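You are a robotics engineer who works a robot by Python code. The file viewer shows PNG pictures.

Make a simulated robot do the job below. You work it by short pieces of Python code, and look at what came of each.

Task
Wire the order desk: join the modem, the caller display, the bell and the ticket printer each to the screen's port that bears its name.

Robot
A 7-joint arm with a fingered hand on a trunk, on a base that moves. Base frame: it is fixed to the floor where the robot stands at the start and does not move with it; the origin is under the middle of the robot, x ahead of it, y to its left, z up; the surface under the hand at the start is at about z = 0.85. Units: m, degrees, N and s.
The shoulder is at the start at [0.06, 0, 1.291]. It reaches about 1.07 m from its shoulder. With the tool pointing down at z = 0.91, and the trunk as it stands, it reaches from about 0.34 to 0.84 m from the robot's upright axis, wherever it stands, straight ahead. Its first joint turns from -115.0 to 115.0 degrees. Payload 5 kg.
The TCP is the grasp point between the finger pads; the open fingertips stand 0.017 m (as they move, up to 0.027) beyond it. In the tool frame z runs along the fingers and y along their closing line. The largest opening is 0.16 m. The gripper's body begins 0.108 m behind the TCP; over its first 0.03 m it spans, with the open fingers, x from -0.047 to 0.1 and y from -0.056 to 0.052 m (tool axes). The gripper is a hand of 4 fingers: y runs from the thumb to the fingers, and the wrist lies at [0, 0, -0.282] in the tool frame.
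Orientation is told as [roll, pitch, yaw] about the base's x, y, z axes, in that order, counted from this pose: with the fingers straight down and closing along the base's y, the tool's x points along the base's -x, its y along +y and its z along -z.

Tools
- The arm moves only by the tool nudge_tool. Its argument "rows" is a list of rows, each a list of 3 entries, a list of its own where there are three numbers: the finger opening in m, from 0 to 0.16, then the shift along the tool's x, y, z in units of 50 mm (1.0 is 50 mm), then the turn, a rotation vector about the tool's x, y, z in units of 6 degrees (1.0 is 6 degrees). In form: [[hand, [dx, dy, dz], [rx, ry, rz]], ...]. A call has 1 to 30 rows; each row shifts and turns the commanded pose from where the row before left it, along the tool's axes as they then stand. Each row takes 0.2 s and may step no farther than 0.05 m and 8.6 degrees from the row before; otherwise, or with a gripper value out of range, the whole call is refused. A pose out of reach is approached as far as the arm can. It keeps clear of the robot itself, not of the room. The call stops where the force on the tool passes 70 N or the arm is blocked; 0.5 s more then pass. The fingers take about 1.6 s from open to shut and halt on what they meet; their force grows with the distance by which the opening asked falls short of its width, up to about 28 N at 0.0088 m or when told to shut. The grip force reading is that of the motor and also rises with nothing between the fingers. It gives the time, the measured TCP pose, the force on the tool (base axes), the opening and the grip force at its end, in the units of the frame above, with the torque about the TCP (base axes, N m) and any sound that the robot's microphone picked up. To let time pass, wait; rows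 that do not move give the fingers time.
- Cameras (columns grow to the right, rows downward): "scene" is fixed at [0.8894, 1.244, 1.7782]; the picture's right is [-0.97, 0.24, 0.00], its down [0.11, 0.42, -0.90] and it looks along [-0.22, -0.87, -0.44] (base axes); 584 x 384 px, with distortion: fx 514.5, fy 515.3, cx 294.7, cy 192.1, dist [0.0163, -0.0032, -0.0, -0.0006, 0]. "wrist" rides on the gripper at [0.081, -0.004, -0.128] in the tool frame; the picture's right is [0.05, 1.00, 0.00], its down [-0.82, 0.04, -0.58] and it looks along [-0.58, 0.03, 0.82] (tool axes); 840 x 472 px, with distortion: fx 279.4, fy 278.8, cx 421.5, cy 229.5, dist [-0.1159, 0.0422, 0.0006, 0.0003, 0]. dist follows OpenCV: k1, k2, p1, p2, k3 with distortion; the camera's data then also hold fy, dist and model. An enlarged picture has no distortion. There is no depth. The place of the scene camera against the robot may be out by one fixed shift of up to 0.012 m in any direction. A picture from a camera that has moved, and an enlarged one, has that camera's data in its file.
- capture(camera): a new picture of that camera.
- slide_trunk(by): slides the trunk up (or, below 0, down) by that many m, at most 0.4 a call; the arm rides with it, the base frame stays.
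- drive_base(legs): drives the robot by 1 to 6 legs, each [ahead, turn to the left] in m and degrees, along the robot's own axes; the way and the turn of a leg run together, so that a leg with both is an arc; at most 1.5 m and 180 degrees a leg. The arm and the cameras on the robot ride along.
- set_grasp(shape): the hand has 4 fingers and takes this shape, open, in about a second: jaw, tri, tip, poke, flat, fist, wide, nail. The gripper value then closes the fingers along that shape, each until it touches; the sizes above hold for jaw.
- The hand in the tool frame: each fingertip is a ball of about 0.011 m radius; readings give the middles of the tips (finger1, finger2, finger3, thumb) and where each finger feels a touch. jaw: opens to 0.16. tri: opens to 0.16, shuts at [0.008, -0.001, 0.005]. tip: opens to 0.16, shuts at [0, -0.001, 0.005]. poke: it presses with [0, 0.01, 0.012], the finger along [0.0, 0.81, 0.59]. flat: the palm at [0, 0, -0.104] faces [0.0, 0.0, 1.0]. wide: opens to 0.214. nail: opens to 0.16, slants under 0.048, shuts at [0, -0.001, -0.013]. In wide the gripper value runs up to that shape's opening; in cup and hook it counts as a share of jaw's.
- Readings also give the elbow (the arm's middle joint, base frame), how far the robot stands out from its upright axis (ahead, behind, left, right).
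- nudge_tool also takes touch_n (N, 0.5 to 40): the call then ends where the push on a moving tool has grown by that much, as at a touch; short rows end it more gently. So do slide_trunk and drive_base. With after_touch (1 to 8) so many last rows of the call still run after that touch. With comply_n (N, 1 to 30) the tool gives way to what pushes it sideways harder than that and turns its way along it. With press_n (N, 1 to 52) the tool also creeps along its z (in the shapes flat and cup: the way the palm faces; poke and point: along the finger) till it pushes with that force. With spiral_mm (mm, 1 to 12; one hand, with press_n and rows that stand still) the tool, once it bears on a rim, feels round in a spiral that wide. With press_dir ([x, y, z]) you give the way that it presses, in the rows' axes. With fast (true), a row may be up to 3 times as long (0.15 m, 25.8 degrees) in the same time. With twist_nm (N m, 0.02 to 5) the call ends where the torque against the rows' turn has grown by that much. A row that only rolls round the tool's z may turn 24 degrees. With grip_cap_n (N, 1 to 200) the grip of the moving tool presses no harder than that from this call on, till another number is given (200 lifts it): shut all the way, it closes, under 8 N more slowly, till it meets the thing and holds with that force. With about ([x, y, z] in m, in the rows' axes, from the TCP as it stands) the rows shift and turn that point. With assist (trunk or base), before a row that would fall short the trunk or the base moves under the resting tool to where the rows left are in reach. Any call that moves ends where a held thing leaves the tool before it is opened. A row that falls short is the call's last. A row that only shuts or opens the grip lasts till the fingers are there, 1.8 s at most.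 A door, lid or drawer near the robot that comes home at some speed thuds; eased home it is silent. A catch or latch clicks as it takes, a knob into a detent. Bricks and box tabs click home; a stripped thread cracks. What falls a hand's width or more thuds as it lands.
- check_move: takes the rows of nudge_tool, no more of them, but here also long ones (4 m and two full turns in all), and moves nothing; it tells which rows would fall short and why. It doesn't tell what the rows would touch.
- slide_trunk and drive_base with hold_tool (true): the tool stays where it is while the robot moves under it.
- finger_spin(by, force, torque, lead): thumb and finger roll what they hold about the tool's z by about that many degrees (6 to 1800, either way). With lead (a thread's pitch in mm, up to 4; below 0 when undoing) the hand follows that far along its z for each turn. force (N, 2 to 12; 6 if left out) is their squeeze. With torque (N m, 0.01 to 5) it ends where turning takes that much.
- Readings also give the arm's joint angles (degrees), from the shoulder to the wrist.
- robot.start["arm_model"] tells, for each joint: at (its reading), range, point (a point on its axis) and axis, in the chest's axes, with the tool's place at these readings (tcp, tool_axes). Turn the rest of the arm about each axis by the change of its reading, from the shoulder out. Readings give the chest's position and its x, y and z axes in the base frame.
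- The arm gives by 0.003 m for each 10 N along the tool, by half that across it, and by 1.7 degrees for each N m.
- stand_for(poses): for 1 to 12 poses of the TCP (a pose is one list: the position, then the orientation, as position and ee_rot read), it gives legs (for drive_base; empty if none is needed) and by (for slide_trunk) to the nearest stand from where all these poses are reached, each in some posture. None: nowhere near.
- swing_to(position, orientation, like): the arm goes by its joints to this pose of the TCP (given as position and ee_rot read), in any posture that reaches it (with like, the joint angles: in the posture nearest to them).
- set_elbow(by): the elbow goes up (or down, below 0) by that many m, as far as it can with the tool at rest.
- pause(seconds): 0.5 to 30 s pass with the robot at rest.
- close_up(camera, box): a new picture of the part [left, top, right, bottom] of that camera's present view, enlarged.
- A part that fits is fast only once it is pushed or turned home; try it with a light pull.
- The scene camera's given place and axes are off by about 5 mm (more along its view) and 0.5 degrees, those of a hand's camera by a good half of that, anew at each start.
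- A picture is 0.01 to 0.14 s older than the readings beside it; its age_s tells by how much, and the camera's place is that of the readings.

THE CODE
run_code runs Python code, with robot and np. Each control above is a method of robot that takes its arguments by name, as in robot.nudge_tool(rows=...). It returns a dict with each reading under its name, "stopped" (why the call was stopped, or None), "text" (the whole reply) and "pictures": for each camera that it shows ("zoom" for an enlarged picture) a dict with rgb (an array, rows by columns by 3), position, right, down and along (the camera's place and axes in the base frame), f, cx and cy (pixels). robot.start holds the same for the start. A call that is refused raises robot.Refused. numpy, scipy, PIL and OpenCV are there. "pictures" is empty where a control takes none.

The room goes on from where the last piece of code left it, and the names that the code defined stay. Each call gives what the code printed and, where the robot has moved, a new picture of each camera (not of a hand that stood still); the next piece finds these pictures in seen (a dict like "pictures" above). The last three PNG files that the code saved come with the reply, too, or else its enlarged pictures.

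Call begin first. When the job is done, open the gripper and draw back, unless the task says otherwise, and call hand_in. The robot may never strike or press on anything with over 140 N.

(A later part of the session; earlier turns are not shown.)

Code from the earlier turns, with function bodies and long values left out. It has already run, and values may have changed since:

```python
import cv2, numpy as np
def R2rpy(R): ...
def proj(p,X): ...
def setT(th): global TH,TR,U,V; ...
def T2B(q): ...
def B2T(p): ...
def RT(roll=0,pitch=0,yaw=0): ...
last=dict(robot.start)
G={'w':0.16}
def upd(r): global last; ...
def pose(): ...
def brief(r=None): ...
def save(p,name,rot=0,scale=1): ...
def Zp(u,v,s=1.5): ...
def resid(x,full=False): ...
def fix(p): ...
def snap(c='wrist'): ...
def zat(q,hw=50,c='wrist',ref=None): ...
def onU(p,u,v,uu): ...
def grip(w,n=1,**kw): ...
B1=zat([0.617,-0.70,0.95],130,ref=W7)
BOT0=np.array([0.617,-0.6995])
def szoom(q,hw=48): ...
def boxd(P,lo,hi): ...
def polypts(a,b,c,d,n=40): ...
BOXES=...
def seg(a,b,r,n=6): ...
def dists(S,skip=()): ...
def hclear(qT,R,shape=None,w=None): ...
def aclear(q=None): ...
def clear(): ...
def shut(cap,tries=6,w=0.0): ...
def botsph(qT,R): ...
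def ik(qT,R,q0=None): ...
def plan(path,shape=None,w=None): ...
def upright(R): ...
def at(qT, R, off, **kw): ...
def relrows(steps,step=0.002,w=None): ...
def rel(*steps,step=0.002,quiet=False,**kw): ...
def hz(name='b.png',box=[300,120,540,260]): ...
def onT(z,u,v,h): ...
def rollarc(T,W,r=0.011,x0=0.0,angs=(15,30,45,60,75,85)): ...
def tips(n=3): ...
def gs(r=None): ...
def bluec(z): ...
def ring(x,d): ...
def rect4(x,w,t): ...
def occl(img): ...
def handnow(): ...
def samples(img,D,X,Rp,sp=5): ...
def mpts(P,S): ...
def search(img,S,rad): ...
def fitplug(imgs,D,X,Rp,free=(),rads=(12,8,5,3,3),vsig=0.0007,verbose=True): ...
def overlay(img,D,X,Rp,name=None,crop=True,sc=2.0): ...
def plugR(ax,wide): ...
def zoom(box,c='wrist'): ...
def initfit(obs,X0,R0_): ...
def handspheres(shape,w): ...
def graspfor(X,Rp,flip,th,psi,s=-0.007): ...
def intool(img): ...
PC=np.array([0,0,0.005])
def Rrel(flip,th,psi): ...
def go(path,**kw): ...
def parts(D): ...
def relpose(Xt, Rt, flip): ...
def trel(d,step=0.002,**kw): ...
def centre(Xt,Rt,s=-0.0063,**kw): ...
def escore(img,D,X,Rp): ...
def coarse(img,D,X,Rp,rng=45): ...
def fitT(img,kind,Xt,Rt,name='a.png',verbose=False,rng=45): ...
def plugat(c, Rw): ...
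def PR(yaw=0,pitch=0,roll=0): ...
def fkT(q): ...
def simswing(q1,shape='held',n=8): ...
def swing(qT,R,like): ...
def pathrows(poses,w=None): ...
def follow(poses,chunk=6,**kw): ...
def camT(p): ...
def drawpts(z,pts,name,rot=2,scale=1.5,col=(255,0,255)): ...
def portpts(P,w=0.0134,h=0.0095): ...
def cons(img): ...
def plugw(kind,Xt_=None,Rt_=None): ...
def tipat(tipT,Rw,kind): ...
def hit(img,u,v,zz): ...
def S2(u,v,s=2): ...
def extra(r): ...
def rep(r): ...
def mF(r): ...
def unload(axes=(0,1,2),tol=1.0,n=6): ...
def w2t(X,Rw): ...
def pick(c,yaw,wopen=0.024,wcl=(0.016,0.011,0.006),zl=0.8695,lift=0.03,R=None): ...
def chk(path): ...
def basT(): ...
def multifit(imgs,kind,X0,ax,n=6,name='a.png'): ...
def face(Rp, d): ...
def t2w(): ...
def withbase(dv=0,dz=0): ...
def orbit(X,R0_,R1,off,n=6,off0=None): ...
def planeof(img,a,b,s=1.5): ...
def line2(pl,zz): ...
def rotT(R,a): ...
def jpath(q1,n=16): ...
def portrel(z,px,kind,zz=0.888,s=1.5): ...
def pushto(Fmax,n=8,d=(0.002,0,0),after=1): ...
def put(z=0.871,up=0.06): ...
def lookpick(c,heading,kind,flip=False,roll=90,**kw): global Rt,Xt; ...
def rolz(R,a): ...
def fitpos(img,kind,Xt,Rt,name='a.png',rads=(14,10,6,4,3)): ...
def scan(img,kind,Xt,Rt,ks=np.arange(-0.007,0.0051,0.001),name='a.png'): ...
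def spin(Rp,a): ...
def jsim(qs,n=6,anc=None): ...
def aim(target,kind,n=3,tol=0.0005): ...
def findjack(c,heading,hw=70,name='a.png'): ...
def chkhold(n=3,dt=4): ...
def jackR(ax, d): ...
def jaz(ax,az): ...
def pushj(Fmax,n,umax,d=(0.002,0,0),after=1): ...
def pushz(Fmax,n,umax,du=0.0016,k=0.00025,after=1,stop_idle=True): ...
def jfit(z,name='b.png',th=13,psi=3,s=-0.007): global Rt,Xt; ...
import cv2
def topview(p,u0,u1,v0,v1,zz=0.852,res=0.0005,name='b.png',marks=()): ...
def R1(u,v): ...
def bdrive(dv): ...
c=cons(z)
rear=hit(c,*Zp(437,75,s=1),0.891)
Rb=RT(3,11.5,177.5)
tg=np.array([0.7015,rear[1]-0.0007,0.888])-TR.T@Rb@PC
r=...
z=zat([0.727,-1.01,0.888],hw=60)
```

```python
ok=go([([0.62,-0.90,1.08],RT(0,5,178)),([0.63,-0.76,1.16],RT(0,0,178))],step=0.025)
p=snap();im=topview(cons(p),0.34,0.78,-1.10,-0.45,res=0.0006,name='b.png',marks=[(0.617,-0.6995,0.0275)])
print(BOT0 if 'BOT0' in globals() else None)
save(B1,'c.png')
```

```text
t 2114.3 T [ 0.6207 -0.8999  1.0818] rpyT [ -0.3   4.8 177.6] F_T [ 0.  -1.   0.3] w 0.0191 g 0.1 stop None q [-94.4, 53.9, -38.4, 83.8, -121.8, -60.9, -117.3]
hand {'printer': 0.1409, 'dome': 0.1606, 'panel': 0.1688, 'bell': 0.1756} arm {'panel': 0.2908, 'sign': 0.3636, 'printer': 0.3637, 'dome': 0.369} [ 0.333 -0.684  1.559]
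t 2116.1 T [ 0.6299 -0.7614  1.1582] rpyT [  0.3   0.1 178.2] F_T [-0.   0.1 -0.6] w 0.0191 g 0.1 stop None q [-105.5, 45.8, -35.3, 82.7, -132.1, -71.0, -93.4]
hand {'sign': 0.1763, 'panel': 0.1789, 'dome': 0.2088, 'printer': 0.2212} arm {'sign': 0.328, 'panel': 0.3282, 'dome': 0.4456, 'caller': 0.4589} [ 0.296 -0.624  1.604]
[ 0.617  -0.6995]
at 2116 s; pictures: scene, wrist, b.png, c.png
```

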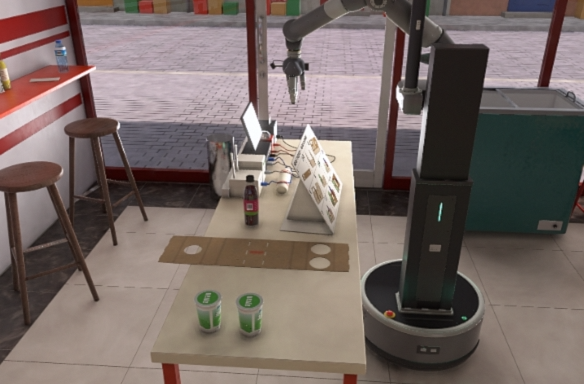

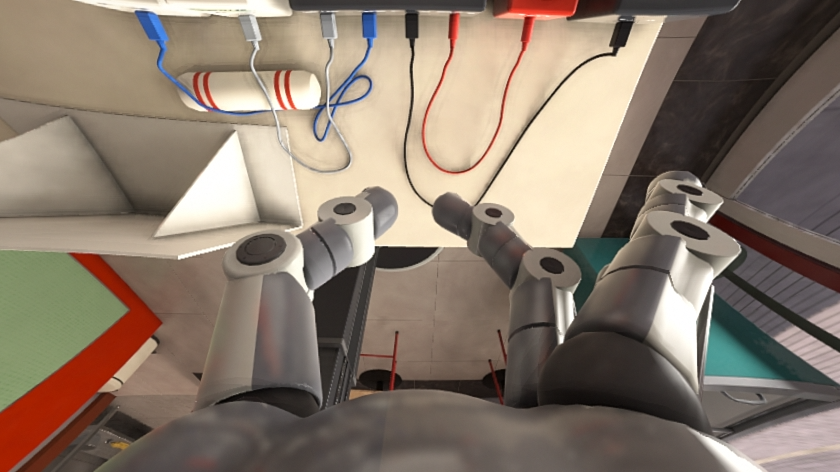

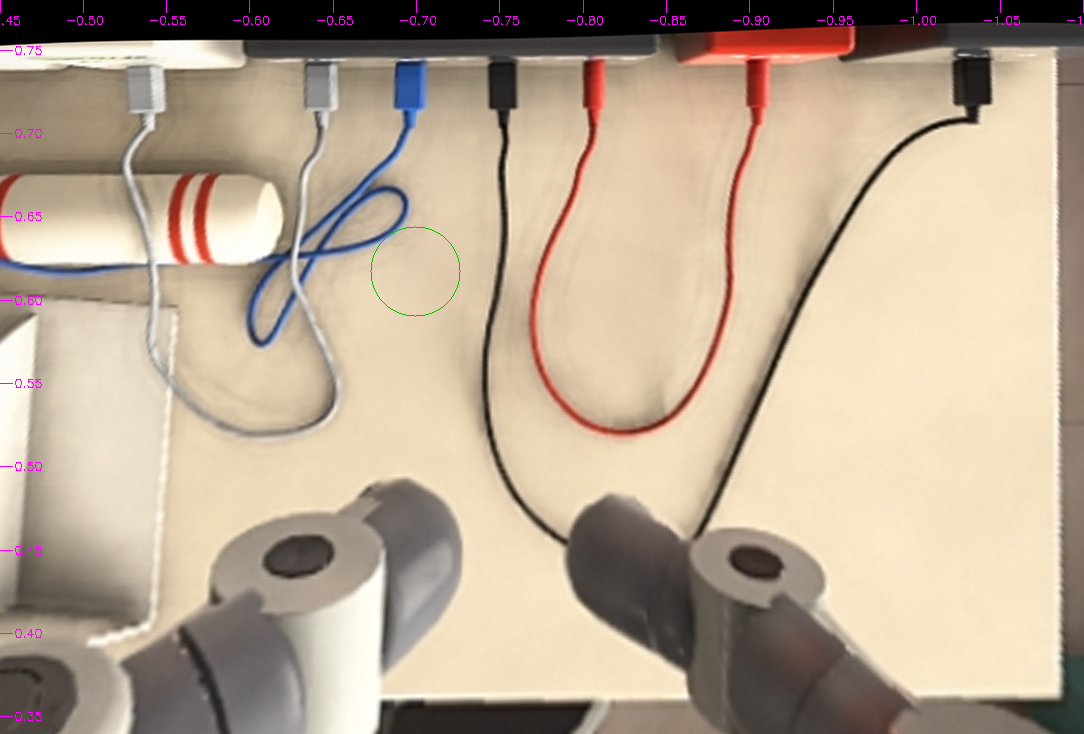

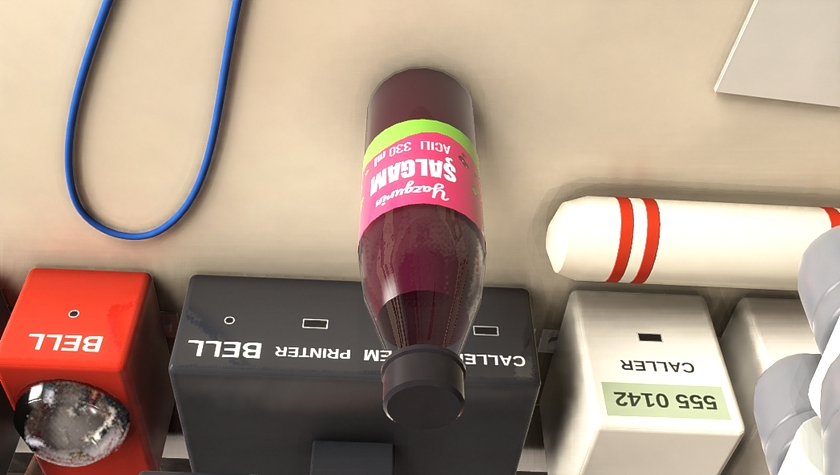

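```python
def unwrap(p,c,r=0.0275,z0=0.855,z1=0.975):
    az=np.radians(np.arange(0,360,0.4));zs=np.arange(z1,z0,-0.0003)
    A,Zz=np.meshgrid(az,zs);P=np.c_[c[0]+r*np.cos(A.ravel()),c[1]+r*np.sin(A.ravel()),Zz.ravel()]
    px=proj(p,P@TR.T).astype(np.float32);im=cv2.remap(p['rgb'],px[:,0].reshape(A.shape),px[:,1].reshape(A.shape),cv2.INTER_CUBIC).copy()
    n=np.c_[np.cos(A.ravel()),np.sin(A.ravel()),0*A.ravel()];vis=((camT(p)-P)*n).sum(1)>0
    im[~vis.reshape(A.shape)]=0
    for a in range(0,360,30):
        x=int(a/0.4);cv2.line(im,(x,0),(x,10),(0,255,0),1);cv2.putText(im,str(a),(x+2,22),0,0.45,(0,255,0),1)
    return im
UW0=unwrap(B1,BOT0);save(UW0,'b.png');print(camT(B1))
ok=go([([0.50,-0.82,1.27],RT(0,0,178))],step=0.03)
if ok:
    r=upd(robot.swing_to(position=list(T2B([0.45,-0.86,1.28])),orientation=list(R2rpy(RT(0,0,150))),like=[-55,15,11,104,-24,72,81]));brief(r)
    r=upd(robot.drive_base(legs=[[-0.42,0]]));brief(r);print(basT())
```

```text
[ 0.3612 -0.7214  1.2283]
t 2118.5 T [ 0.5016 -0.817   1.2705] rpyT [ -0.4  -0.2 178.1] F_T [-0.2  0.   0.1] w 0.0191 g 0.1 stop None q [-100.5, 20.3, -31.5, 101.7, -147.7, -72.5, -92.7]
hand {'sign': 0.2764, 'panel': 0.3458, 'printer': 0.363, 'dome': 0.3697} arm {'sign': 0.4495, 'panel': 0.4929, 'table': 0.5536, 'dome': 0.5825} [ 0.168 -0.675  1.707]
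t 2125.0 T [ 0.4497 -0.8601  1.2805] rpyT [  0.1   0.2 150. ] F_T [-0.3 -0.1  0.1] w 0.0192 g 0.1 stop None q [-58.5, 12.4, 11.0, 108.1, -22.0, 69.9, 82.0]
t 2127.9 T [ 0.4452 -0.441   1.2808] rpyT [  0.    0.3 149.6] F_T [0.  0.2 0.1] w 0.0192 g 0.2 stop None q [-58.5, 12.4, 11.0, 108.1, -22.0, 70.0, 81.9]
(array([-0.002, -0.206]), -108.1)
at 2128 s; pictures: scene, wrist, b.png
```

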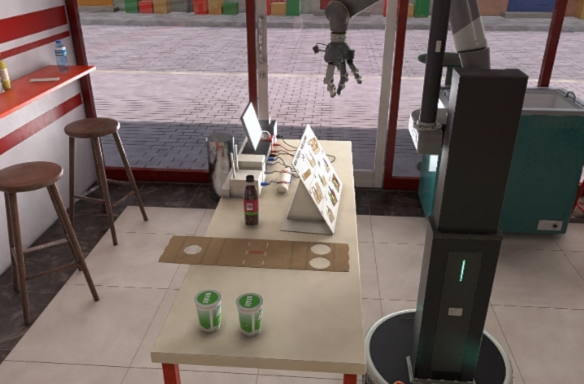

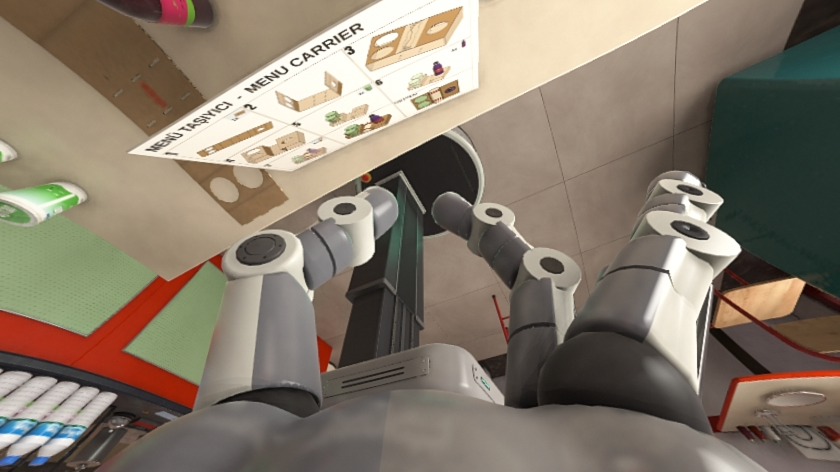

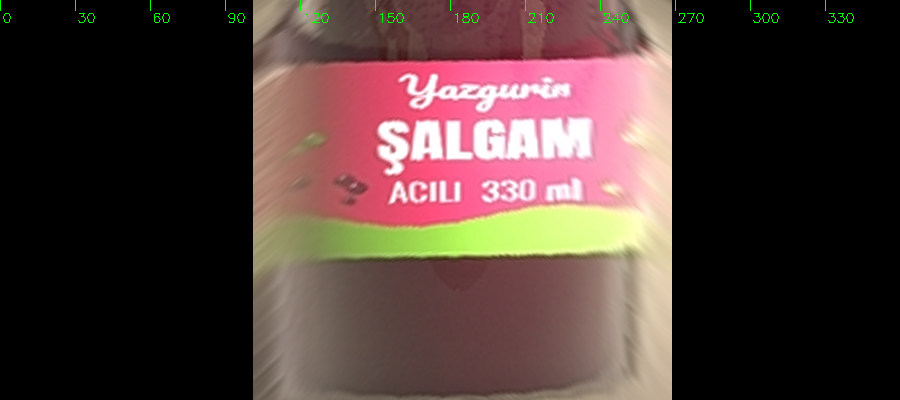

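```python
r=upd(robot.set_grasp(shape='jaw'));G['w']=0.16
grip(0.10,3,grip_cap_n=200)
pv=[([0.55,-0.35,1.27],RT(0,0,140)),([0.70,-0.25,1.22],RT(0,0,130)),([0.755,-0.23,1.10],RT(0,0,125))]
plan(pv,'jaw',0.10)
ok=go(pv,step=0.025)
p1=snap()
zb=zat([0.732,-0.173,0.94],hw=150);save(zb,'a.png',rot=2)
save(unwrap(zb,[0.732,-0.173]),'b.png')
```

```text
[ 0.55 -0.35  1.27] err 0.0 [-72.  24.  11.  94. -26.  74. 104.] H {'sign': 0.1383, 'bottle': 0.2573, 'ant': 0.3463, 'modem': 0.3641} A {'sign': 0.3742, 'bottle': 0.4898, 'panel': 0.524, 'ant': 0.5366}
[ 0.7  -0.25  1.22] err 0.0 [-87.  49.   8.  59. -31.  86. 119.] H {'sign': 0.1055, 'bottle': 0.1605, 'ant': 0.2563, 'modem': 0.2927} A {'sign': 0.3425, 'bottle': 0.3993, 'ant': 0.4514, 'panel': 0.4843}
[ 0.755 -0.23   1.1  ] err 0.0 [-90.  67.   6.  41. -31.  85. 125.] H {'bottle': 0.0571, 'sign': 0.0841, 'ant': 0.1672, 'modem': 0.183} A {'sign': 0.256, 'bottle': 0.2779, 'ant': 0.3367, 'panel': 0.4086}
t 2133.4 T [ 0.5525 -0.3509  1.2698] rpyT [  0.    0.1 139.6] F_T [-0.2 -0.2 -0.1] w 0.0982 g 0.1 stop None q [-71.1, 24.2, 12.8, 93.1, -26.9, 74.6, 105.1]
hand {'sign': 0.1383, 'bottle': 0.257, 'ant': 0.344, 'modem': 0.3625} arm {'sign': 0.3745, 'bottle': 0.4902, 'panel': 0.5225, 'ant': 0.5359} [ 0.184 -0.32   1.693]
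t 2135.5 T [ 0.6994 -0.2474  1.2224] rpyT [  0.3  -0.1 130.3] F_T [-0.3  0.3 -0.1] w 0.0982 g 0.0 stop None q [-86.5, 49.0, 9.6, 58.4, -33.2, 87.3, 119.4]
hand {'sign': 0.1079, 'bottle': 0.1626, 'ant': 0.2589, 'modem': 0.2959} arm {'sign': 0.3452, 'bottle': 0.4013, 'ant': 0.4536, 'panel': 0.487} [ 0.316 -0.278  1.58 ]
t 2137.1 T [ 0.7544 -0.2289  1.0998] rpyT [ -0.3   0.1 125.1] F_T [-1.   0.4  0.2] w 0.0982 g 0.1 stop None q [-89.8, 67.1, 7.6, 41.9, -31.7, 84.3, 125.9]
hand {'bottle': 0.0557, 'sign': 0.0841, 'ant': 0.1678, 'modem': 0.1834} arm {'sign': 0.2554, 'bottle': 0.2779, 'ant': 0.337, 'panel': 0.4087} [ 0.37  -0.261  1.47 ]
at 2137 s; pictures: scene, wrist, a.png, b.png
```

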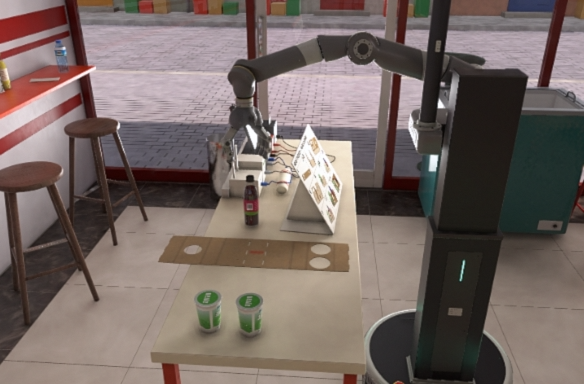

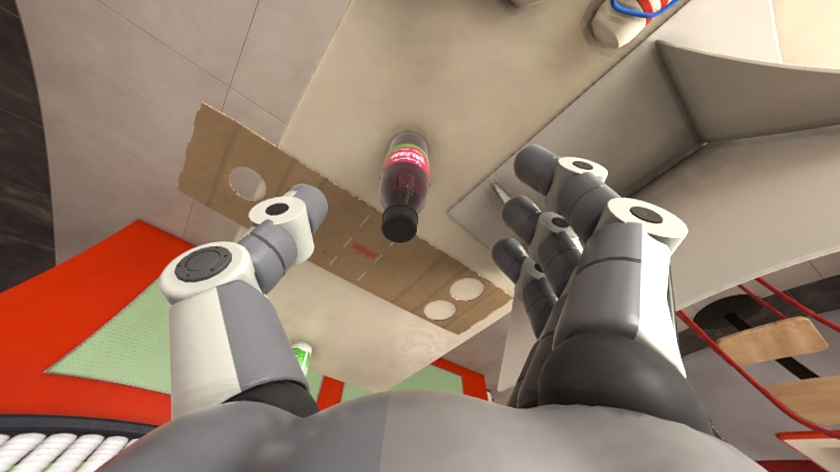

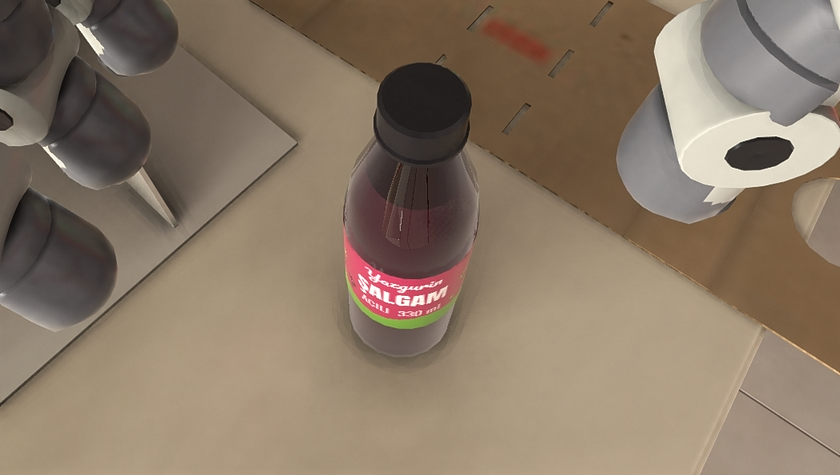

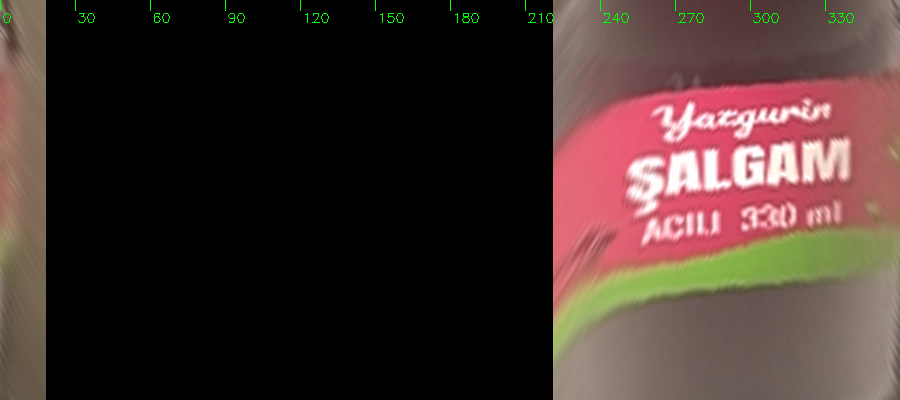

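```python
cap=hit(zb,*Zp(424,101,s=1),1.038);print(cap, hit(cons(zb),*Zp(424,101,s=1),1.038))
BB=BOXES.pop('bottle')
bc=np.array([cap[0],cap[1]])
pb=[([bc[0],bc[1],1.10],RT(0,0,175)),([bc[0],bc[1],0.946],RT(0,0,175))]
pc=[([bc[0],bc[1],1.02],RT(0,0,175)),([0.69,-0.28,1.03],RT(0,0,175)),([0.68,-0.40,1.03],RT(0,0,175)),([0.675,-0.52,1.03],RT(0,0,175)),([0.66,-0.62,1.03],RT(0,0,175)),([0.62,-0.70,1.02],RT(0,0,175)),([0.61,-0.703,1.0],RT(0,0,125)),([0.609,-0.703,0.99],RT(0,0,72)),([0.609,-0.703,0.946],RT(0,0,72))]
plan(pb,'jaw',0.09);plan(pc,'jaw',0.055)
print(hclear([0.609,-0.703,0.946],RT(0,0,72),'jaw',0.09))
```

```text
[ 0.7331 -0.177   1.038 ] [ 0.7342 -0.1778  1.038 ]
[ 0.733 -0.177  1.1  ] err 0.0 [-90.  64.  16.  50. -38.  80.  85.] H {'sign': 0.1055, 'ant': 0.1798, 'modem': 0.215, 'table': 0.2305} A {'sign': 0.2426, 'ant': 0.3672, 'modem': 0.4354, 'panel': 0.4559}
[ 0.733 -0.177  0.946] err 0.0 [-91.  78.  16.  45. -37.  69.  90.] H {'table': 0.0765, 'sign': 0.0813, 'modem': 0.1269, 'ant': 0.1585} A {'sign': 0.1237, 'ant': 0.2547, 'modem': 0.3016, 'table': 0.3127}
[ 0.733 -0.177  1.02 ] err 0.0 [-90.  70.  16.  49. -38.  73.  89.] H {'sign': 0.095, 'table': 0.1505, 'modem': 0.1728, 'ant': 0.1734} A {'sign': 0.1759, 'ant': 0.3051, 'modem': 0.3642, 'table': 0.3867}
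[ 0.69 -0.28  1.03] err 0.0 [-79.  61.  17.  67. -36.  64.  87.] H {'sign': 0.0702, 'modem': 0.1093, 'ant': 0.1324, 'table': 0.1605} A {'sign': 0.1644, 'ant': 0.2789, 'modem': 0.3371, 'panel': 0.3489}
[ 0.68 -0.4   1.03] err 0.0 [-69.  61.  17.  66. -36.  64.  76.] H {'sign': 0.0693, 'modem': 0.0912, 'caller': 0.0942, 'wrap': 0.1162} A {'sign': 0.164, 'ant': 0.2615, 'panel': 0.267, 'caller': 0.3131}
[ 0.675 -0.52   1.03 ] err 0.0 [-62.  66.  16.  57. -37.  70.  63.] H {'caller': 0.0681, 'sign': 0.0734, 'modem': 0.1009, 'panel': 0.1016} A {'sign': 0.166, 'panel': 0.2113, 'ant': 0.2676, 'caller': 0.2971}
[ 0.66 -0.62  1.03] err 0.0 [-56.  72.  15.  45. -38.  77.  51.] H {'sign': 0.0801, 'panel': 0.0858, 'caller': 0.0909, 'screen': 0.099} A {'sign': 0.1691, 'panel': 0.2068, 'caller': 0.301, 'ant': 0.3032}
[ 0.62 -0.7   1.02] err 0.0 [-50.  75.  15.  40. -38.  79.  43.] H {'sign': 0.0912, 'screen': 0.117, 'panel': 0.1183, 'wrap': 0.1184} A {'sign': 0.1814, 'panel': 0.2284, 'caller': 0.3163, 'screen': 0.3274}
[ 0.61  -0.703  1.   ] err 0.0 [-51.  74.   8.  43. -29.  75.  92.] H {'sign': 0.0956, 'screen': 0.1065, 'wrap': 0.1073, 'caller': 0.1182} A {'sign': 0.1657, 'panel': 0.2237, 'caller': 0.3026, 'screen': 0.3118}
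[ 0.609 -0.703  0.99 ] err 0.0 [-54.  75.  -1.  42. -20.  74. 142.] H {'sign': 0.0939, 'screen': 0.0989, 'wrap': 0.1106, 'panel': 0.1174} A {'sign': 0.1582, 'panel': 0.2187, 'caller': 0.2941, 'screen': 0.3028}
[ 0.609 -0.703  0.946] err 0.0 [-54.  80.  -0.  39. -19.  72. 142.] H {'screen': 0.0753, 'table': 0.0765, 'wrap': 0.0802, 'sign': 0.0991} A {'sign': 0.1293, 'panel': 0.1961, 'caller': 0.2561, 'screen': 0.2622}
{'screen': 0.0607, 'table': 0.0765, 'wrap': 0.0883, 'panel': 0.094}
at 2137 s; pictures: none, as the robot has not moved
```

```python
ok=go([([0.733,-0.177,1.10],RT(0,0,180))],step=0.02)
zb2=zat([0.733,-0.177,1.0],hw=150);save(zb2,'a.png',rot=2)
pts=[[0.733+0.0145*np.cos(a),-0.177+0.0145*np.sin(a),1.038] for a in np.arange(0,6.28,0.3)]+[[0.733+0.0275*np.cos(a),-0.177+0.0275*np.sin(a),zz] for a in np.arange(0,6.28,0.2) for zz in(0.955,0.856)]
drawpts(zb2,pts,'b.png',scale=1,col=(0,255,0))
```

```text
t 2139.0 T [ 0.733  -0.1776  1.0983] rpyT [  -0.2   -0.1 -179.8] F_T [ 0.2 -0.2 -0.1] w 0.0982 g 0.0 stop None q [-90.0, 63.8, 15.7, 49.8, -37.9, 80.5, 79.6]
hand {'sign': 0.1125, 'ant': 0.1742, 'modem': 0.2121, 'table': 0.2286} arm {'sign': 0.242, 'ant': 0.3655, 'modem': 0.4339, 'panel': 0.4541} [ 0.362 -0.254  1.493]
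at 2139 s; pictures: scene, wrist, a.png, b.png
```

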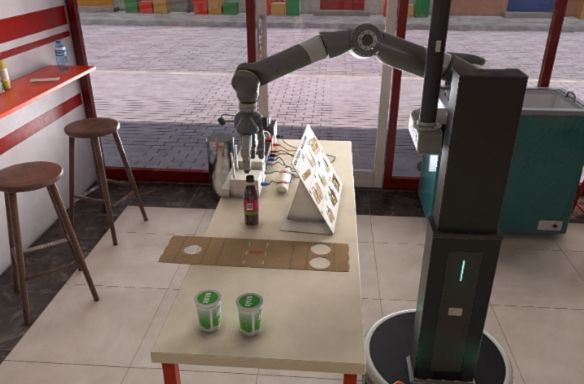

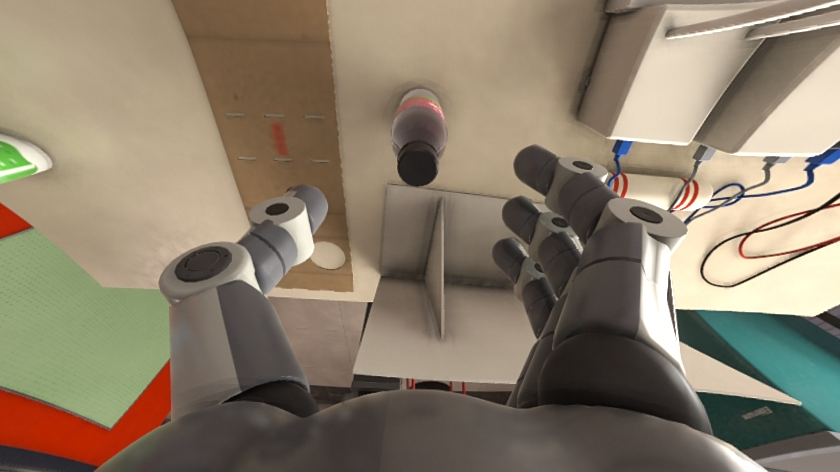

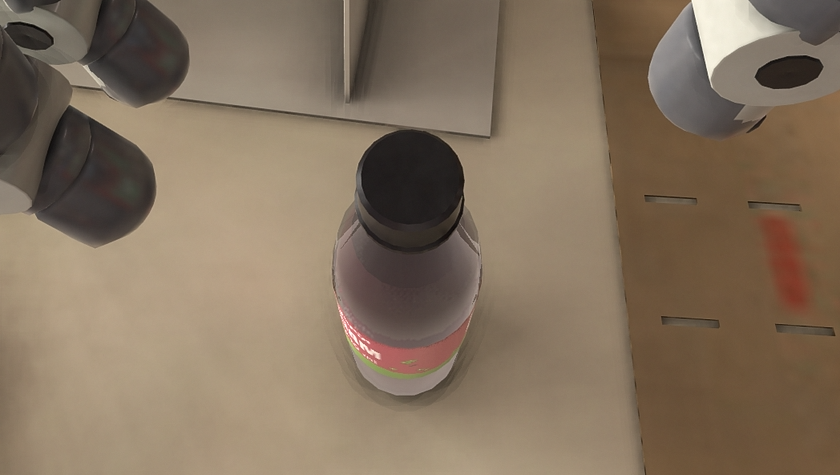

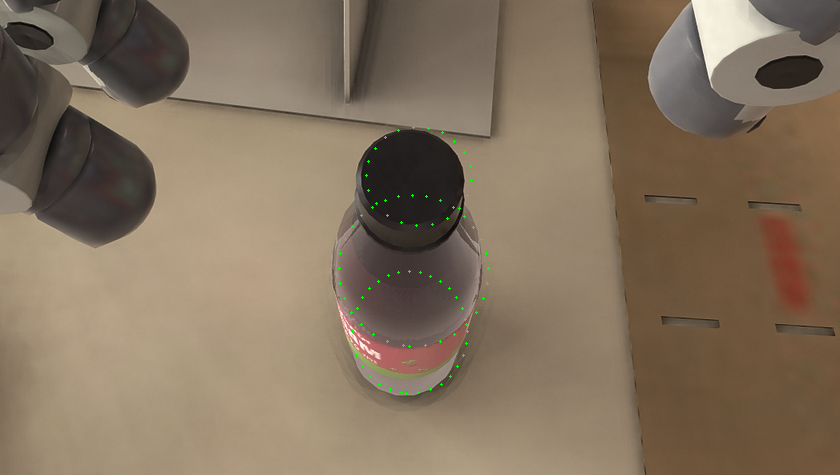

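```python
ok=go([([0.7335,-0.1795,1.0],RT(0,0,180))],step=0.012,touch_n=3,w=0.09)
if ok: ok=go([([0.7335,-0.1795,0.944],RT(0,0,180))],step=0.005,touch_n=3)
if ok:
    for w_ in(0.075,0.064,0.058,0.052,0.044): r=grip(w_,2,grip_cap_n=200)
    r=shut(28,w=0.0);brief(r)
zs=szoom([0.7335,-0.179,0.96],hw=45);save(zs,'b.png',scale=1.5)
```

```text
t 2143.3 T [ 0.7328 -0.1803  1.0004] rpyT [  -0.2   -0.2 -179.8] F_T [-1.   0.7 -0.1] w 0.0887 g 0.0 stop None q [-89.4, 72.3, 16.9, 48.3, -38.1, 72.4, 83.5]
hand {'sign': 0.0873, 'table': 0.1307, 'modem': 0.1471, 'ant': 0.1574} arm {'sign': 0.1621, 'ant': 0.2874, 'modem': 0.3447, 'table': 0.3672} [ 0.379 -0.257  1.437]
t 2146.2 T [ 0.7349 -0.1792  0.9442] rpyT [  0.2   0.3 179.6] F_T [-1.  -0.1 -0.6] w 0.0888 g 0.1 stop None q [-90.4, 78.4, 16.0, 44.6, -37.6, 68.8, 85.3]
hand {'table': 0.0745, 'sign': 0.0829, 'modem': 0.1272, 'ant': 0.1555} arm {'sign': 0.1225, 'ant': 0.2512, 'modem': 0.2979, 'table': 0.3097} [ 0.385 -0.251  1.396]
w 0.0402 g 27.6 tips [[0.0297, 0.023, 0.0037], [-0.0002, 0.0389, 0.0072], [-0.0298, 0.0231, 0.0041], [0.0008, -0.0302, 0.0034]] touch [[0.0229, 0.0178, 0.0039], [-0.0007, 0.0308, 0.0071], [-0.0228, 0.0187, 0.004], [0.0011, -0.0225, 0.0042]] F [0.3 0.2 1.8]
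t 2152.8 T [ 0.7341 -0.1797  0.9441] rpyT [  0.3   0.4 179.6] F_T [0.3 0.2 1.8] w 0.0402 g 27.6 stop None q [-90.4, 78.3, 16.0, 44.7, -37.6, 68.7, 85.4]
    touch: [[0.0229, 0.0178, 0.0039], [-0.0007, 0.0308, 0.0071], [-0.0228, 0.0187, 0.004], [0.0011, -0.0225, 0.0042]]
at 2153 s; pictures: scene, wrist, b.png
```

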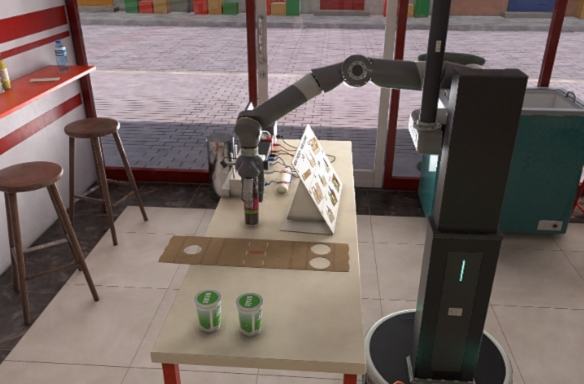

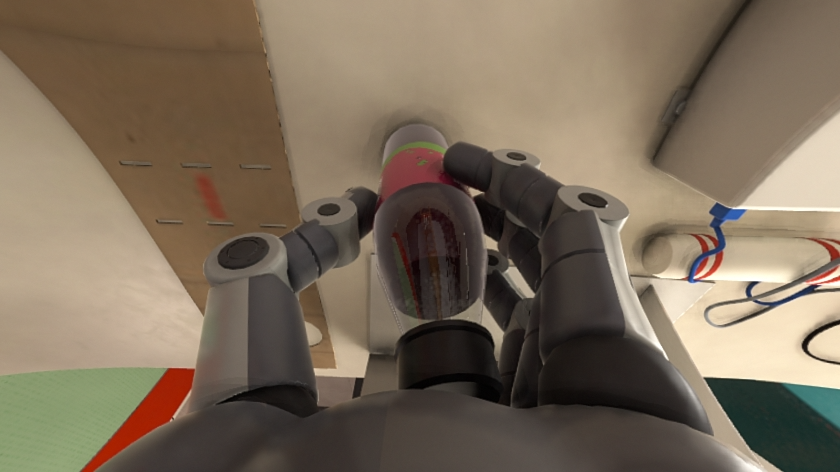

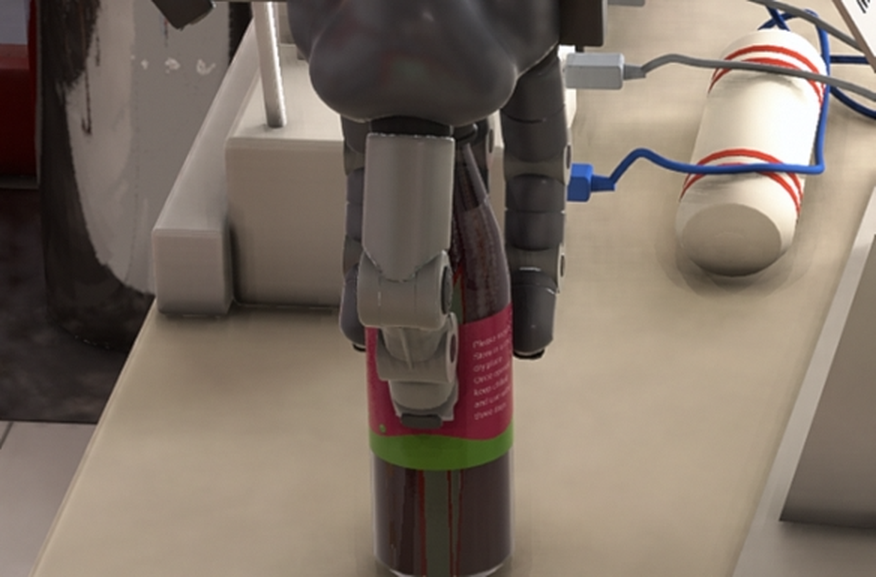

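```python
r=rel([0,0,0.012],[0,0,0],[0,0,0],step=0.002)
pa=snap()
r=upd(robot.pause(seconds=3));brief(r);print(mF(r))
pb_=snap()
print(np.abs(pa['rgb'][170:390,385:490].astype(int)-pb_['rgb'][170:390,385:490]).mean())
zs=szoom([0.7335,-0.179,0.92],hw=45);save(zs,'b.png',scale=1.5)
```

```text
t 2154.5 T [ 0.7348 -0.1782  0.9562] rpyT [  0.1   0.2 179.5] F_T [-0.5  0.8 -4.3] w 0.0398 g 27.7 stop None q [-90.3, 76.8, 16.0, 45.9, -37.5, 69.2, 85.3]
    touch: [[0.0236, 0.0183, 0.0046], [-0.0019, 0.0311, 0.0074], [-0.0223, 0.0187, 0.0041], [0.0007, -0.0223, 0.0047]]
t 2157.5 T [ 0.7347 -0.1782  0.9561] rpyT [  0.1   0.2 179.5] F_T [ 1.2  0.4 -3.4] w 0.04 g 27.9 stop None q [-90.3, 76.8, 16.0, 45.8, -37.5, 69.2, 85.3]
    touch: [[0.0233, 0.0182, 0.0043], [-0.0006, 0.0307, 0.0067], [-0.0236, 0.0187, 0.0042], [0.0015, -0.0228, 0.0044]]
[-0.136   0.0285 -3.38  ]
6.520735930735931
at 2158 s; pictures: scene, wrist, b.png
```

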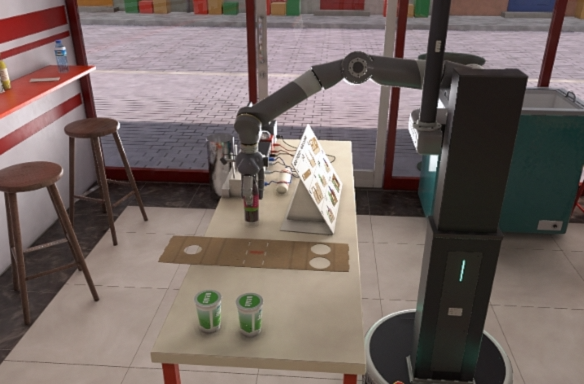

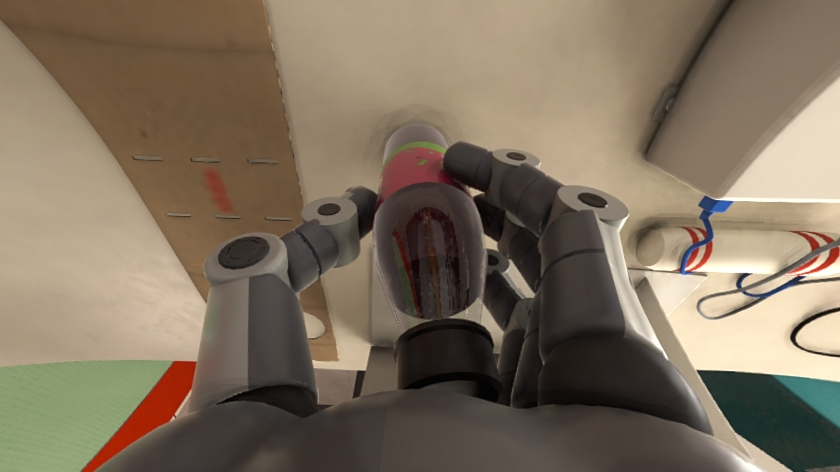

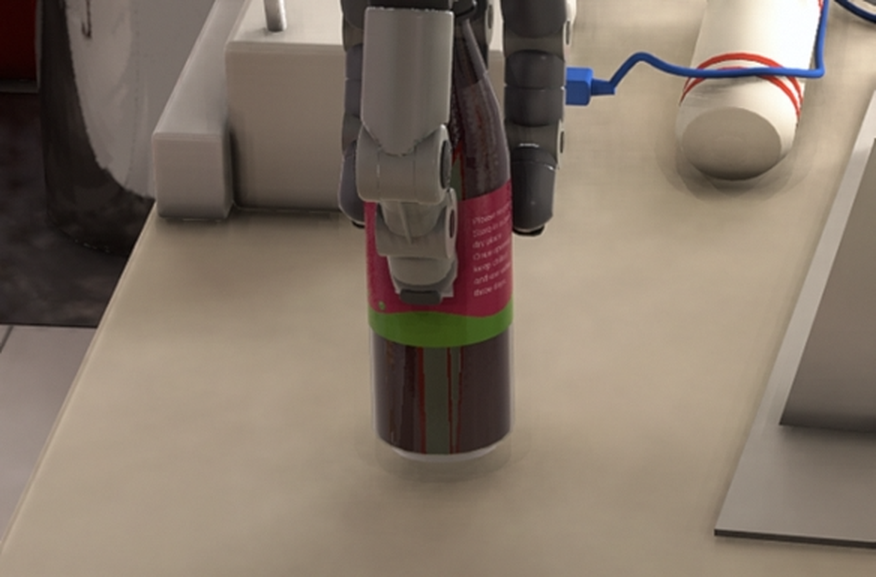

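```python
Rh=RT(0,0,180)
ok=go([([0.725,-0.19,0.975],Rh),([0.69,-0.29,1.0],Rh),([0.685,-0.33,1.03],Rh)],step=0.008)
pa2=snap()
print(last['width'],last['fingertips'])
```

```text
t 2158.8 T [ 0.7252 -0.19    0.9758] rpyT [   0.2   -0.2 -179.9] F_T [-0.4 -0.3 -2.6] w 0.04 g 27.7 stop None q [-88.8, 72.8, 16.1, 51.0, -37.1, 68.3, 84.9]
    touch: [[0.0233, 0.0184, 0.0044], [-0.0008, 0.0312, 0.0067], [-0.023, 0.0189, 0.004], [0.0012, -0.0221, 0.0029]]
hand {'sign': 0.0745, 'table': 0.1062, 'modem': 0.1495, 'ant': 0.1639} arm {'sign': 0.1388, 'ant': 0.2694, 'modem': 0.321, 'table': 0.343} [ 0.379 -0.26   1.434]
t 2161.9 T [ 0.6901 -0.2901  0.9994] rpyT [   0.1   -0.2 -179.9] F_T [-0.3 -0.1 -3.4] w 0.0388 g 28.0 stop None q [-78.1, 64.3, 17.8, 66.1, -37.0, 61.5, 82.3]
    touch: [[0.0228, 0.0169, 0.0034], [-0.0011, 0.031, 0.0049], [-0.0237, 0.0182, 0.0041], [0.001, -0.0221, 0.0032]]
hand {'sign': 0.0556, 'modem': 0.0862, 'ant': 0.1229, 'table': 0.1298} arm {'sign': 0.1383, 'ant': 0.2513, 'modem': 0.3054, 'panel': 0.328} [ 0.357 -0.327  1.491]
t 2163.7 T [ 0.6854 -0.3309  1.0288] rpyT [   0.1    0.3 -179.9] F_T [ 0.8 -0.1 -3.5] w 0.0388 g 28.0 stop None q [-74.4, 60.7, 17.9, 68.3, -36.5, 62.4, 78.5]
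    touch: [[0.0234, 0.0175, 0.0044], [-0.0007, 0.0304, 0.0064], [-0.0224, 0.0177, 0.0029], [0.0012, -0.0221, 0.0034]]
hand {'sign': 0.0711, 'modem': 0.0913, 'ant': 0.119, 'wrap': 0.1385} arm {'sign': 0.1623, 'ant': 0.2684, 'panel': 0.3143, 'modem': 0.3278} [ 0.343 -0.347  1.514]
0.0388 [[0.03, 0.0216, 0.0043], [0.0001, 0.0381, 0.0067], [-0.0296, 0.0224, 0.0039], [-0.0004, -0.0311, 0.0032]]
at 2164 s; pictures: scene, wrist
```

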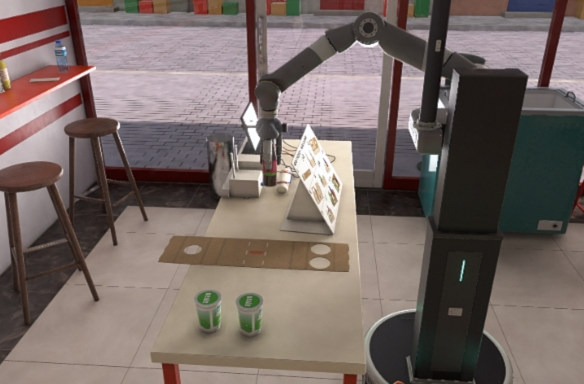

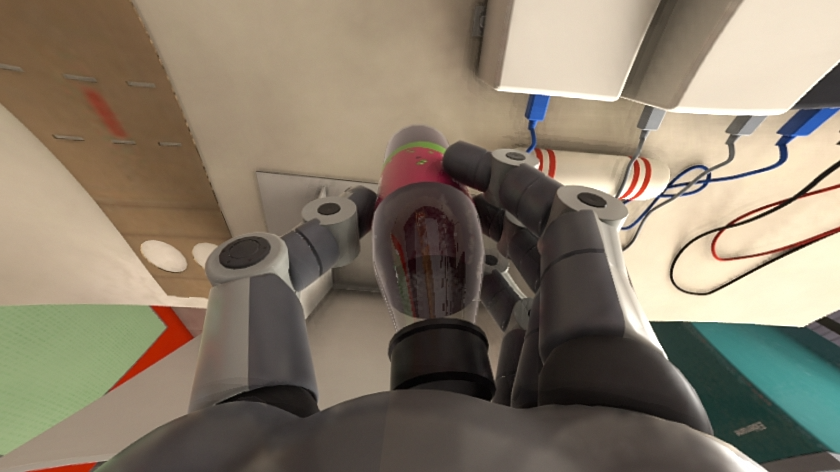

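```python
ok=go([([0.68,-0.45,1.035],Rh),([0.672,-0.58,1.035],Rh),([0.64,-0.67,1.035],Rh),([0.608,-0.70,1.03],Rh)],step=0.009)
print(last['width'],last['fingertips'])
```

```text
t 2167.0 T [ 0.6793 -0.449   1.0354] rpyT [ -0.3   0.2 179.7] F_T [ 0.1  0.3 -3.7] w 0.0387 g 27.9 stop None q [-65.6, 62.6, 17.1, 63.3, -35.8, 66.1, 66.2]
    touch: [[0.0226, 0.0169, 0.0037], [-0.0006, 0.0313, 0.0063], [-0.0222, 0.0185, 0.004], [0.001, -0.0222, 0.0034]]
hand {'sign': 0.0759, 'caller': 0.076, 'modem': 0.0954, 'wrap': 0.1214} arm {'sign': 0.1678, 'panel': 0.2429, 'ant': 0.2676, 'caller': 0.3062} [ 0.331 -0.402  1.502]
t 2170.3 T [ 0.6729 -0.5812  1.035 ] rpyT [   0.     0.2 -179.9] F_T [ 0.1 -0.6 -4.3] w 0.0383 g 27.8 stop None q [-58.2, 69.3, 16.0, 48.2, -37.8, 75.4, 50.3]
    touch: [[0.0222, 0.0168, 0.0038], [-0.0014, 0.0311, 0.0051], [-0.0226, 0.0178, 0.0052], [0.0006, -0.0214, 0.0043]]
hand {'caller': 0.0731, 'sign': 0.0823, 'panel': 0.0829, 'screen': 0.097} arm {'sign': 0.1716, 'panel': 0.2052, 'ant': 0.2881, 'caller': 0.3033} [ 0.323 -0.453  1.454]
t 2172.8 T [ 0.6393 -0.6674  1.035 ] rpyT [   0.1   -0.3 -179.8] F_T [ 0.3 -0.5 -3.8] w 0.0383 g 28.4 stop None q [-52.7, 72.9, 14.6, 40.7, -38.2, 80.3, 40.1]
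    touch: [[0.0225, 0.0178, 0.004], [-0.0008, 0.0311, 0.0065], [-0.0232, 0.0181, 0.0051], [0.001, -0.0225, 0.004]]
hand {'sign': 0.0816, 'panel': 0.1055, 'screen': 0.1126, 'caller': 0.1197} arm {'sign': 0.1819, 'panel': 0.2236, 'caller': 0.316, 'screen': 0.3353} [ 0.307 -0.487  1.43 ]
t 2174.4 T [ 0.6068 -0.7012  1.0315] rpyT [ -0.1  -0.  179.8] F_T [ 0.9 -0.1 -2.9] w 0.0383 g 27.8 stop None q [-48.6, 71.0, 14.7, 45.3, -37.0, 76.9, 38.7]
    touch: [[0.0236, 0.0173, 0.0034], [-0.0013, 0.031, 0.0063], [-0.0228, 0.0183, 0.0053], [0.0008, -0.0219, 0.0035]]
hand {'sign': 0.08, 'screen': 0.1321, 'panel': 0.1346, 'wrap': 0.1358} arm {'sign': 0.1864, 'panel': 0.2448, 'caller': 0.3298, 'screen': 0.3411} [ 0.289 -0.507  1.443]
0.0383 [[0.03, 0.0216, 0.0043], [0.0001, 0.0381, 0.0067], [-0.0304, 0.0234, 0.0049], [0.0, -0.0322, 0.0042]]
at 2174 s; pictures: scene, wrist
```

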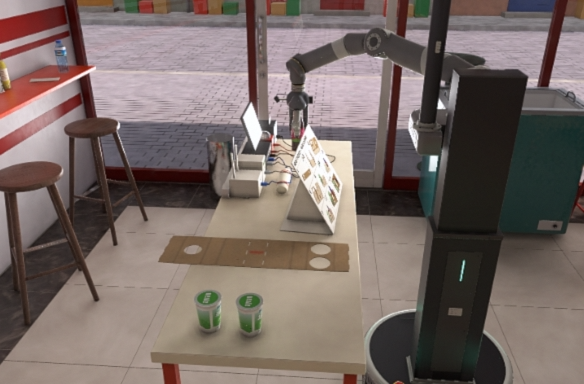

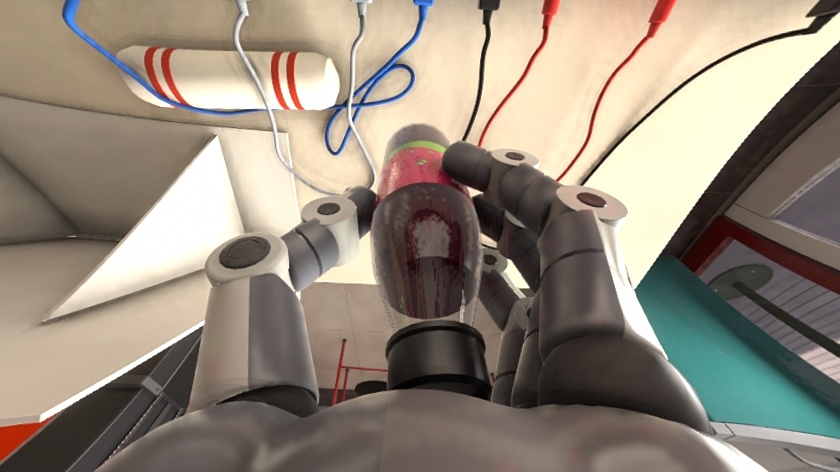

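```python
ok=go([([0.606,-0.702,0.995],Rh)],step=0.006)
p=snap();topview(cons(p),0.50,0.76,-0.82,-0.58,res=0.0004,name='b.png',marks=[(0.609,-0.702,0.0275)])
ok=go([([0.609,-0.7035,0.99],RT(0,0,128)),([0.612,-0.7027,0.985],RT(0,0,77))],step=0.006,ang=4)
ok=go([([0.612,-0.7027,0.96],RT(0,0,77))],step=0.004,touch_n=2)
```

```text
t 2176.1 T [ 0.6081 -0.7026  0.9927] rpyT [ -0.1  -0.1 179.8] F_T [ 0.3 -0.8 -4.6] w 0.0379 g 27.9 stop None q [-48.8, 74.6, 14.5, 43.7, -36.5, 74.5, 39.5]
    touch: [[0.0235, 0.0176, 0.0051], [-0.0005, 0.0309, 0.0062], [-0.0231, 0.0179, 0.0058], [0.0009, -0.0218, 0.0045]]
hand {'sign': 0.0949, 'wrap': 0.1035, 'screen': 0.1083, 'panel': 0.1201} arm {'sign': 0.1586, 'panel': 0.222, 'caller': 0.2969, 'screen': 0.3062} [ 0.293 -0.509  1.419]
t 2179.3 T [ 0.6082 -0.7026  0.9917] rpyT [  0.1   0.  128.2] F_T [ 0.9 -0.  -2.6] w 0.0379 g 27.3 stop None q [-51.0, 75.4, 8.8, 42.5, -30.3, 73.6, 89.2]
    touch: [[0.0239, 0.0174, 0.0051], [-0.0005, 0.0311, 0.005], [-0.0231, 0.0176, 0.0056], [0.0011, -0.0219, 0.0038]]
hand {'sign': 0.0934, 'wrap': 0.1035, 'screen': 0.1115, 'table': 0.1221} arm {'sign': 0.1577, 'panel': 0.2195, 'caller': 0.2945, 'screen': 0.3036} [ 0.301 -0.501  1.419]
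t 2182.2 T [ 0.6123 -0.7036  0.9832] rpyT [-0.4 -0.2 76.9] F_T [ 0.7  0.1 -3.2] w 0.0379 g 28.2 stop None q [-54.1, 76.3, 0.4, 41.1, -20.5, 73.4, 137.1]
    touch: [[0.023, 0.0175, 0.0038], [-0.0011, 0.0296, 0.0057], [-0.023, 0.0174, 0.0054], [0.0008, -0.0234, 0.0045]]
hand {'screen': 0.0999, 'sign': 0.1012, 'wrap': 0.1038, 'table': 0.1135} arm {'sign': 0.1544, 'panel': 0.2147, 'caller': 0.2888, 'screen': 0.2974} [ 0.311 -0.49   1.412]
t 2183.9 T [ 0.6121 -0.7017  0.9605] rpyT [ 0.1  0.5 77. ] F_T [ 1.1 -0.1 -3.3] w 0.0373 g 28.5 stop None q [-54.6, 79.3, -0.1, 38.7, -20.6, 72.9, 137.6]
    touch: [[0.0231, 0.017, 0.0057], [-0.0012, 0.0309, 0.006], [-0.0227, 0.0181, 0.0052], [0.0016, -0.0224, 0.0046]]
hand {'screen': 0.086, 'wrap': 0.0865, 'table': 0.0909, 'sign': 0.0985} arm {'sign': 0.137, 'panel': 0.1991, 'caller': 0.2656, 'screen': 0.2737} [ 0.315 -0.489  1.392]
at 2184 s; pictures: scene, wrist, b.png
```

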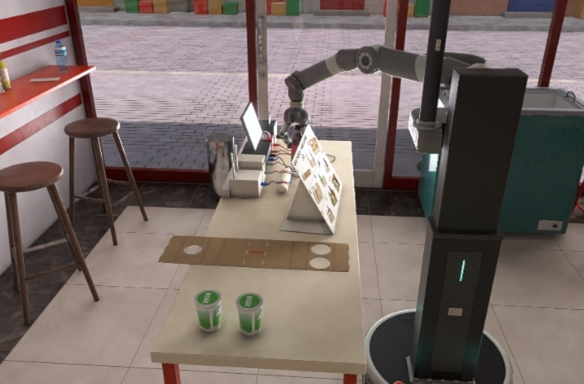

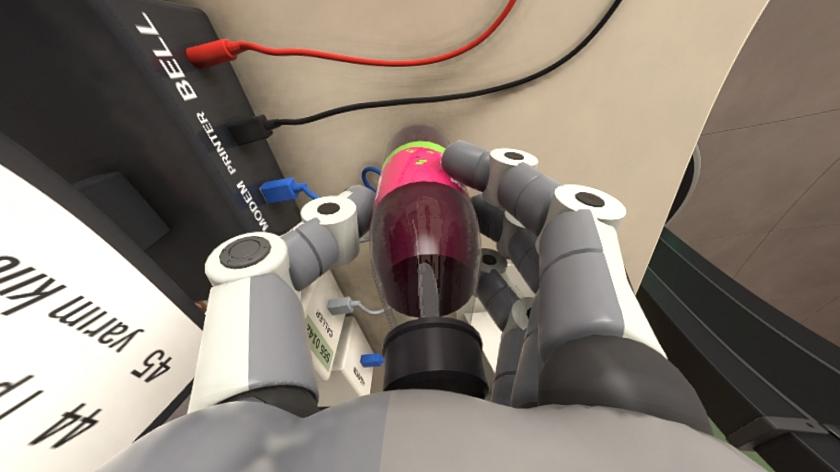

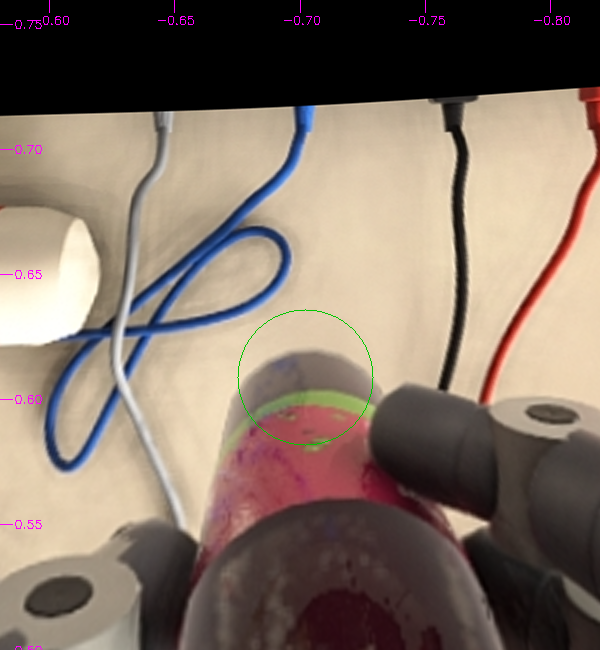

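```python
r=rel([0,0,-0.011],step=0.002,touch_n=2)
for i in range(10):
    r=rel([0,0,-0.0013],[0,0,0],[0,0,0],[0,0,0],step=0.0013,quiet=True);F=mF(r);print(B2T(pose()[0]).round(4),F.round(1))
    if F[2]>0.3: break
```

```text
t 2185.5 T [ 0.6125 -0.7025  0.95  ] rpyT [ 0.2  0.5 77. ] F_T [ 0.8  0.6 -4.6] w 0.0373 g 28.2 stop None q [-54.6, 80.7, -0.1, 37.5, -20.5, 72.7, 137.6]
    touch: [[0.0226, 0.0168, 0.0044], [-0.0006, 0.03, 0.0061], [-0.0224, 0.0182, 0.0044], [0.0016, -0.0221, 0.0056]]
[ 0.6131 -0.7022  0.9485] [-0.1 -0.1 -3.7]
[ 0.6133 -0.7029  0.9487] [ 0.2 -0.1 -3.6]
[ 0.6117 -0.7024  0.9455] [ 0.4 -0.1 -3.4]
[ 0.6124 -0.7021  0.946 ] [ 0.2  0.1 -3.6]
[ 0.6123 -0.7026  0.9439] [ 0.2  0.1 -1.9]
[ 0.6126 -0.7022  0.9436] [ 0.7 -0.2  0.3]
at 2191 s; pictures: scene, wrist
```

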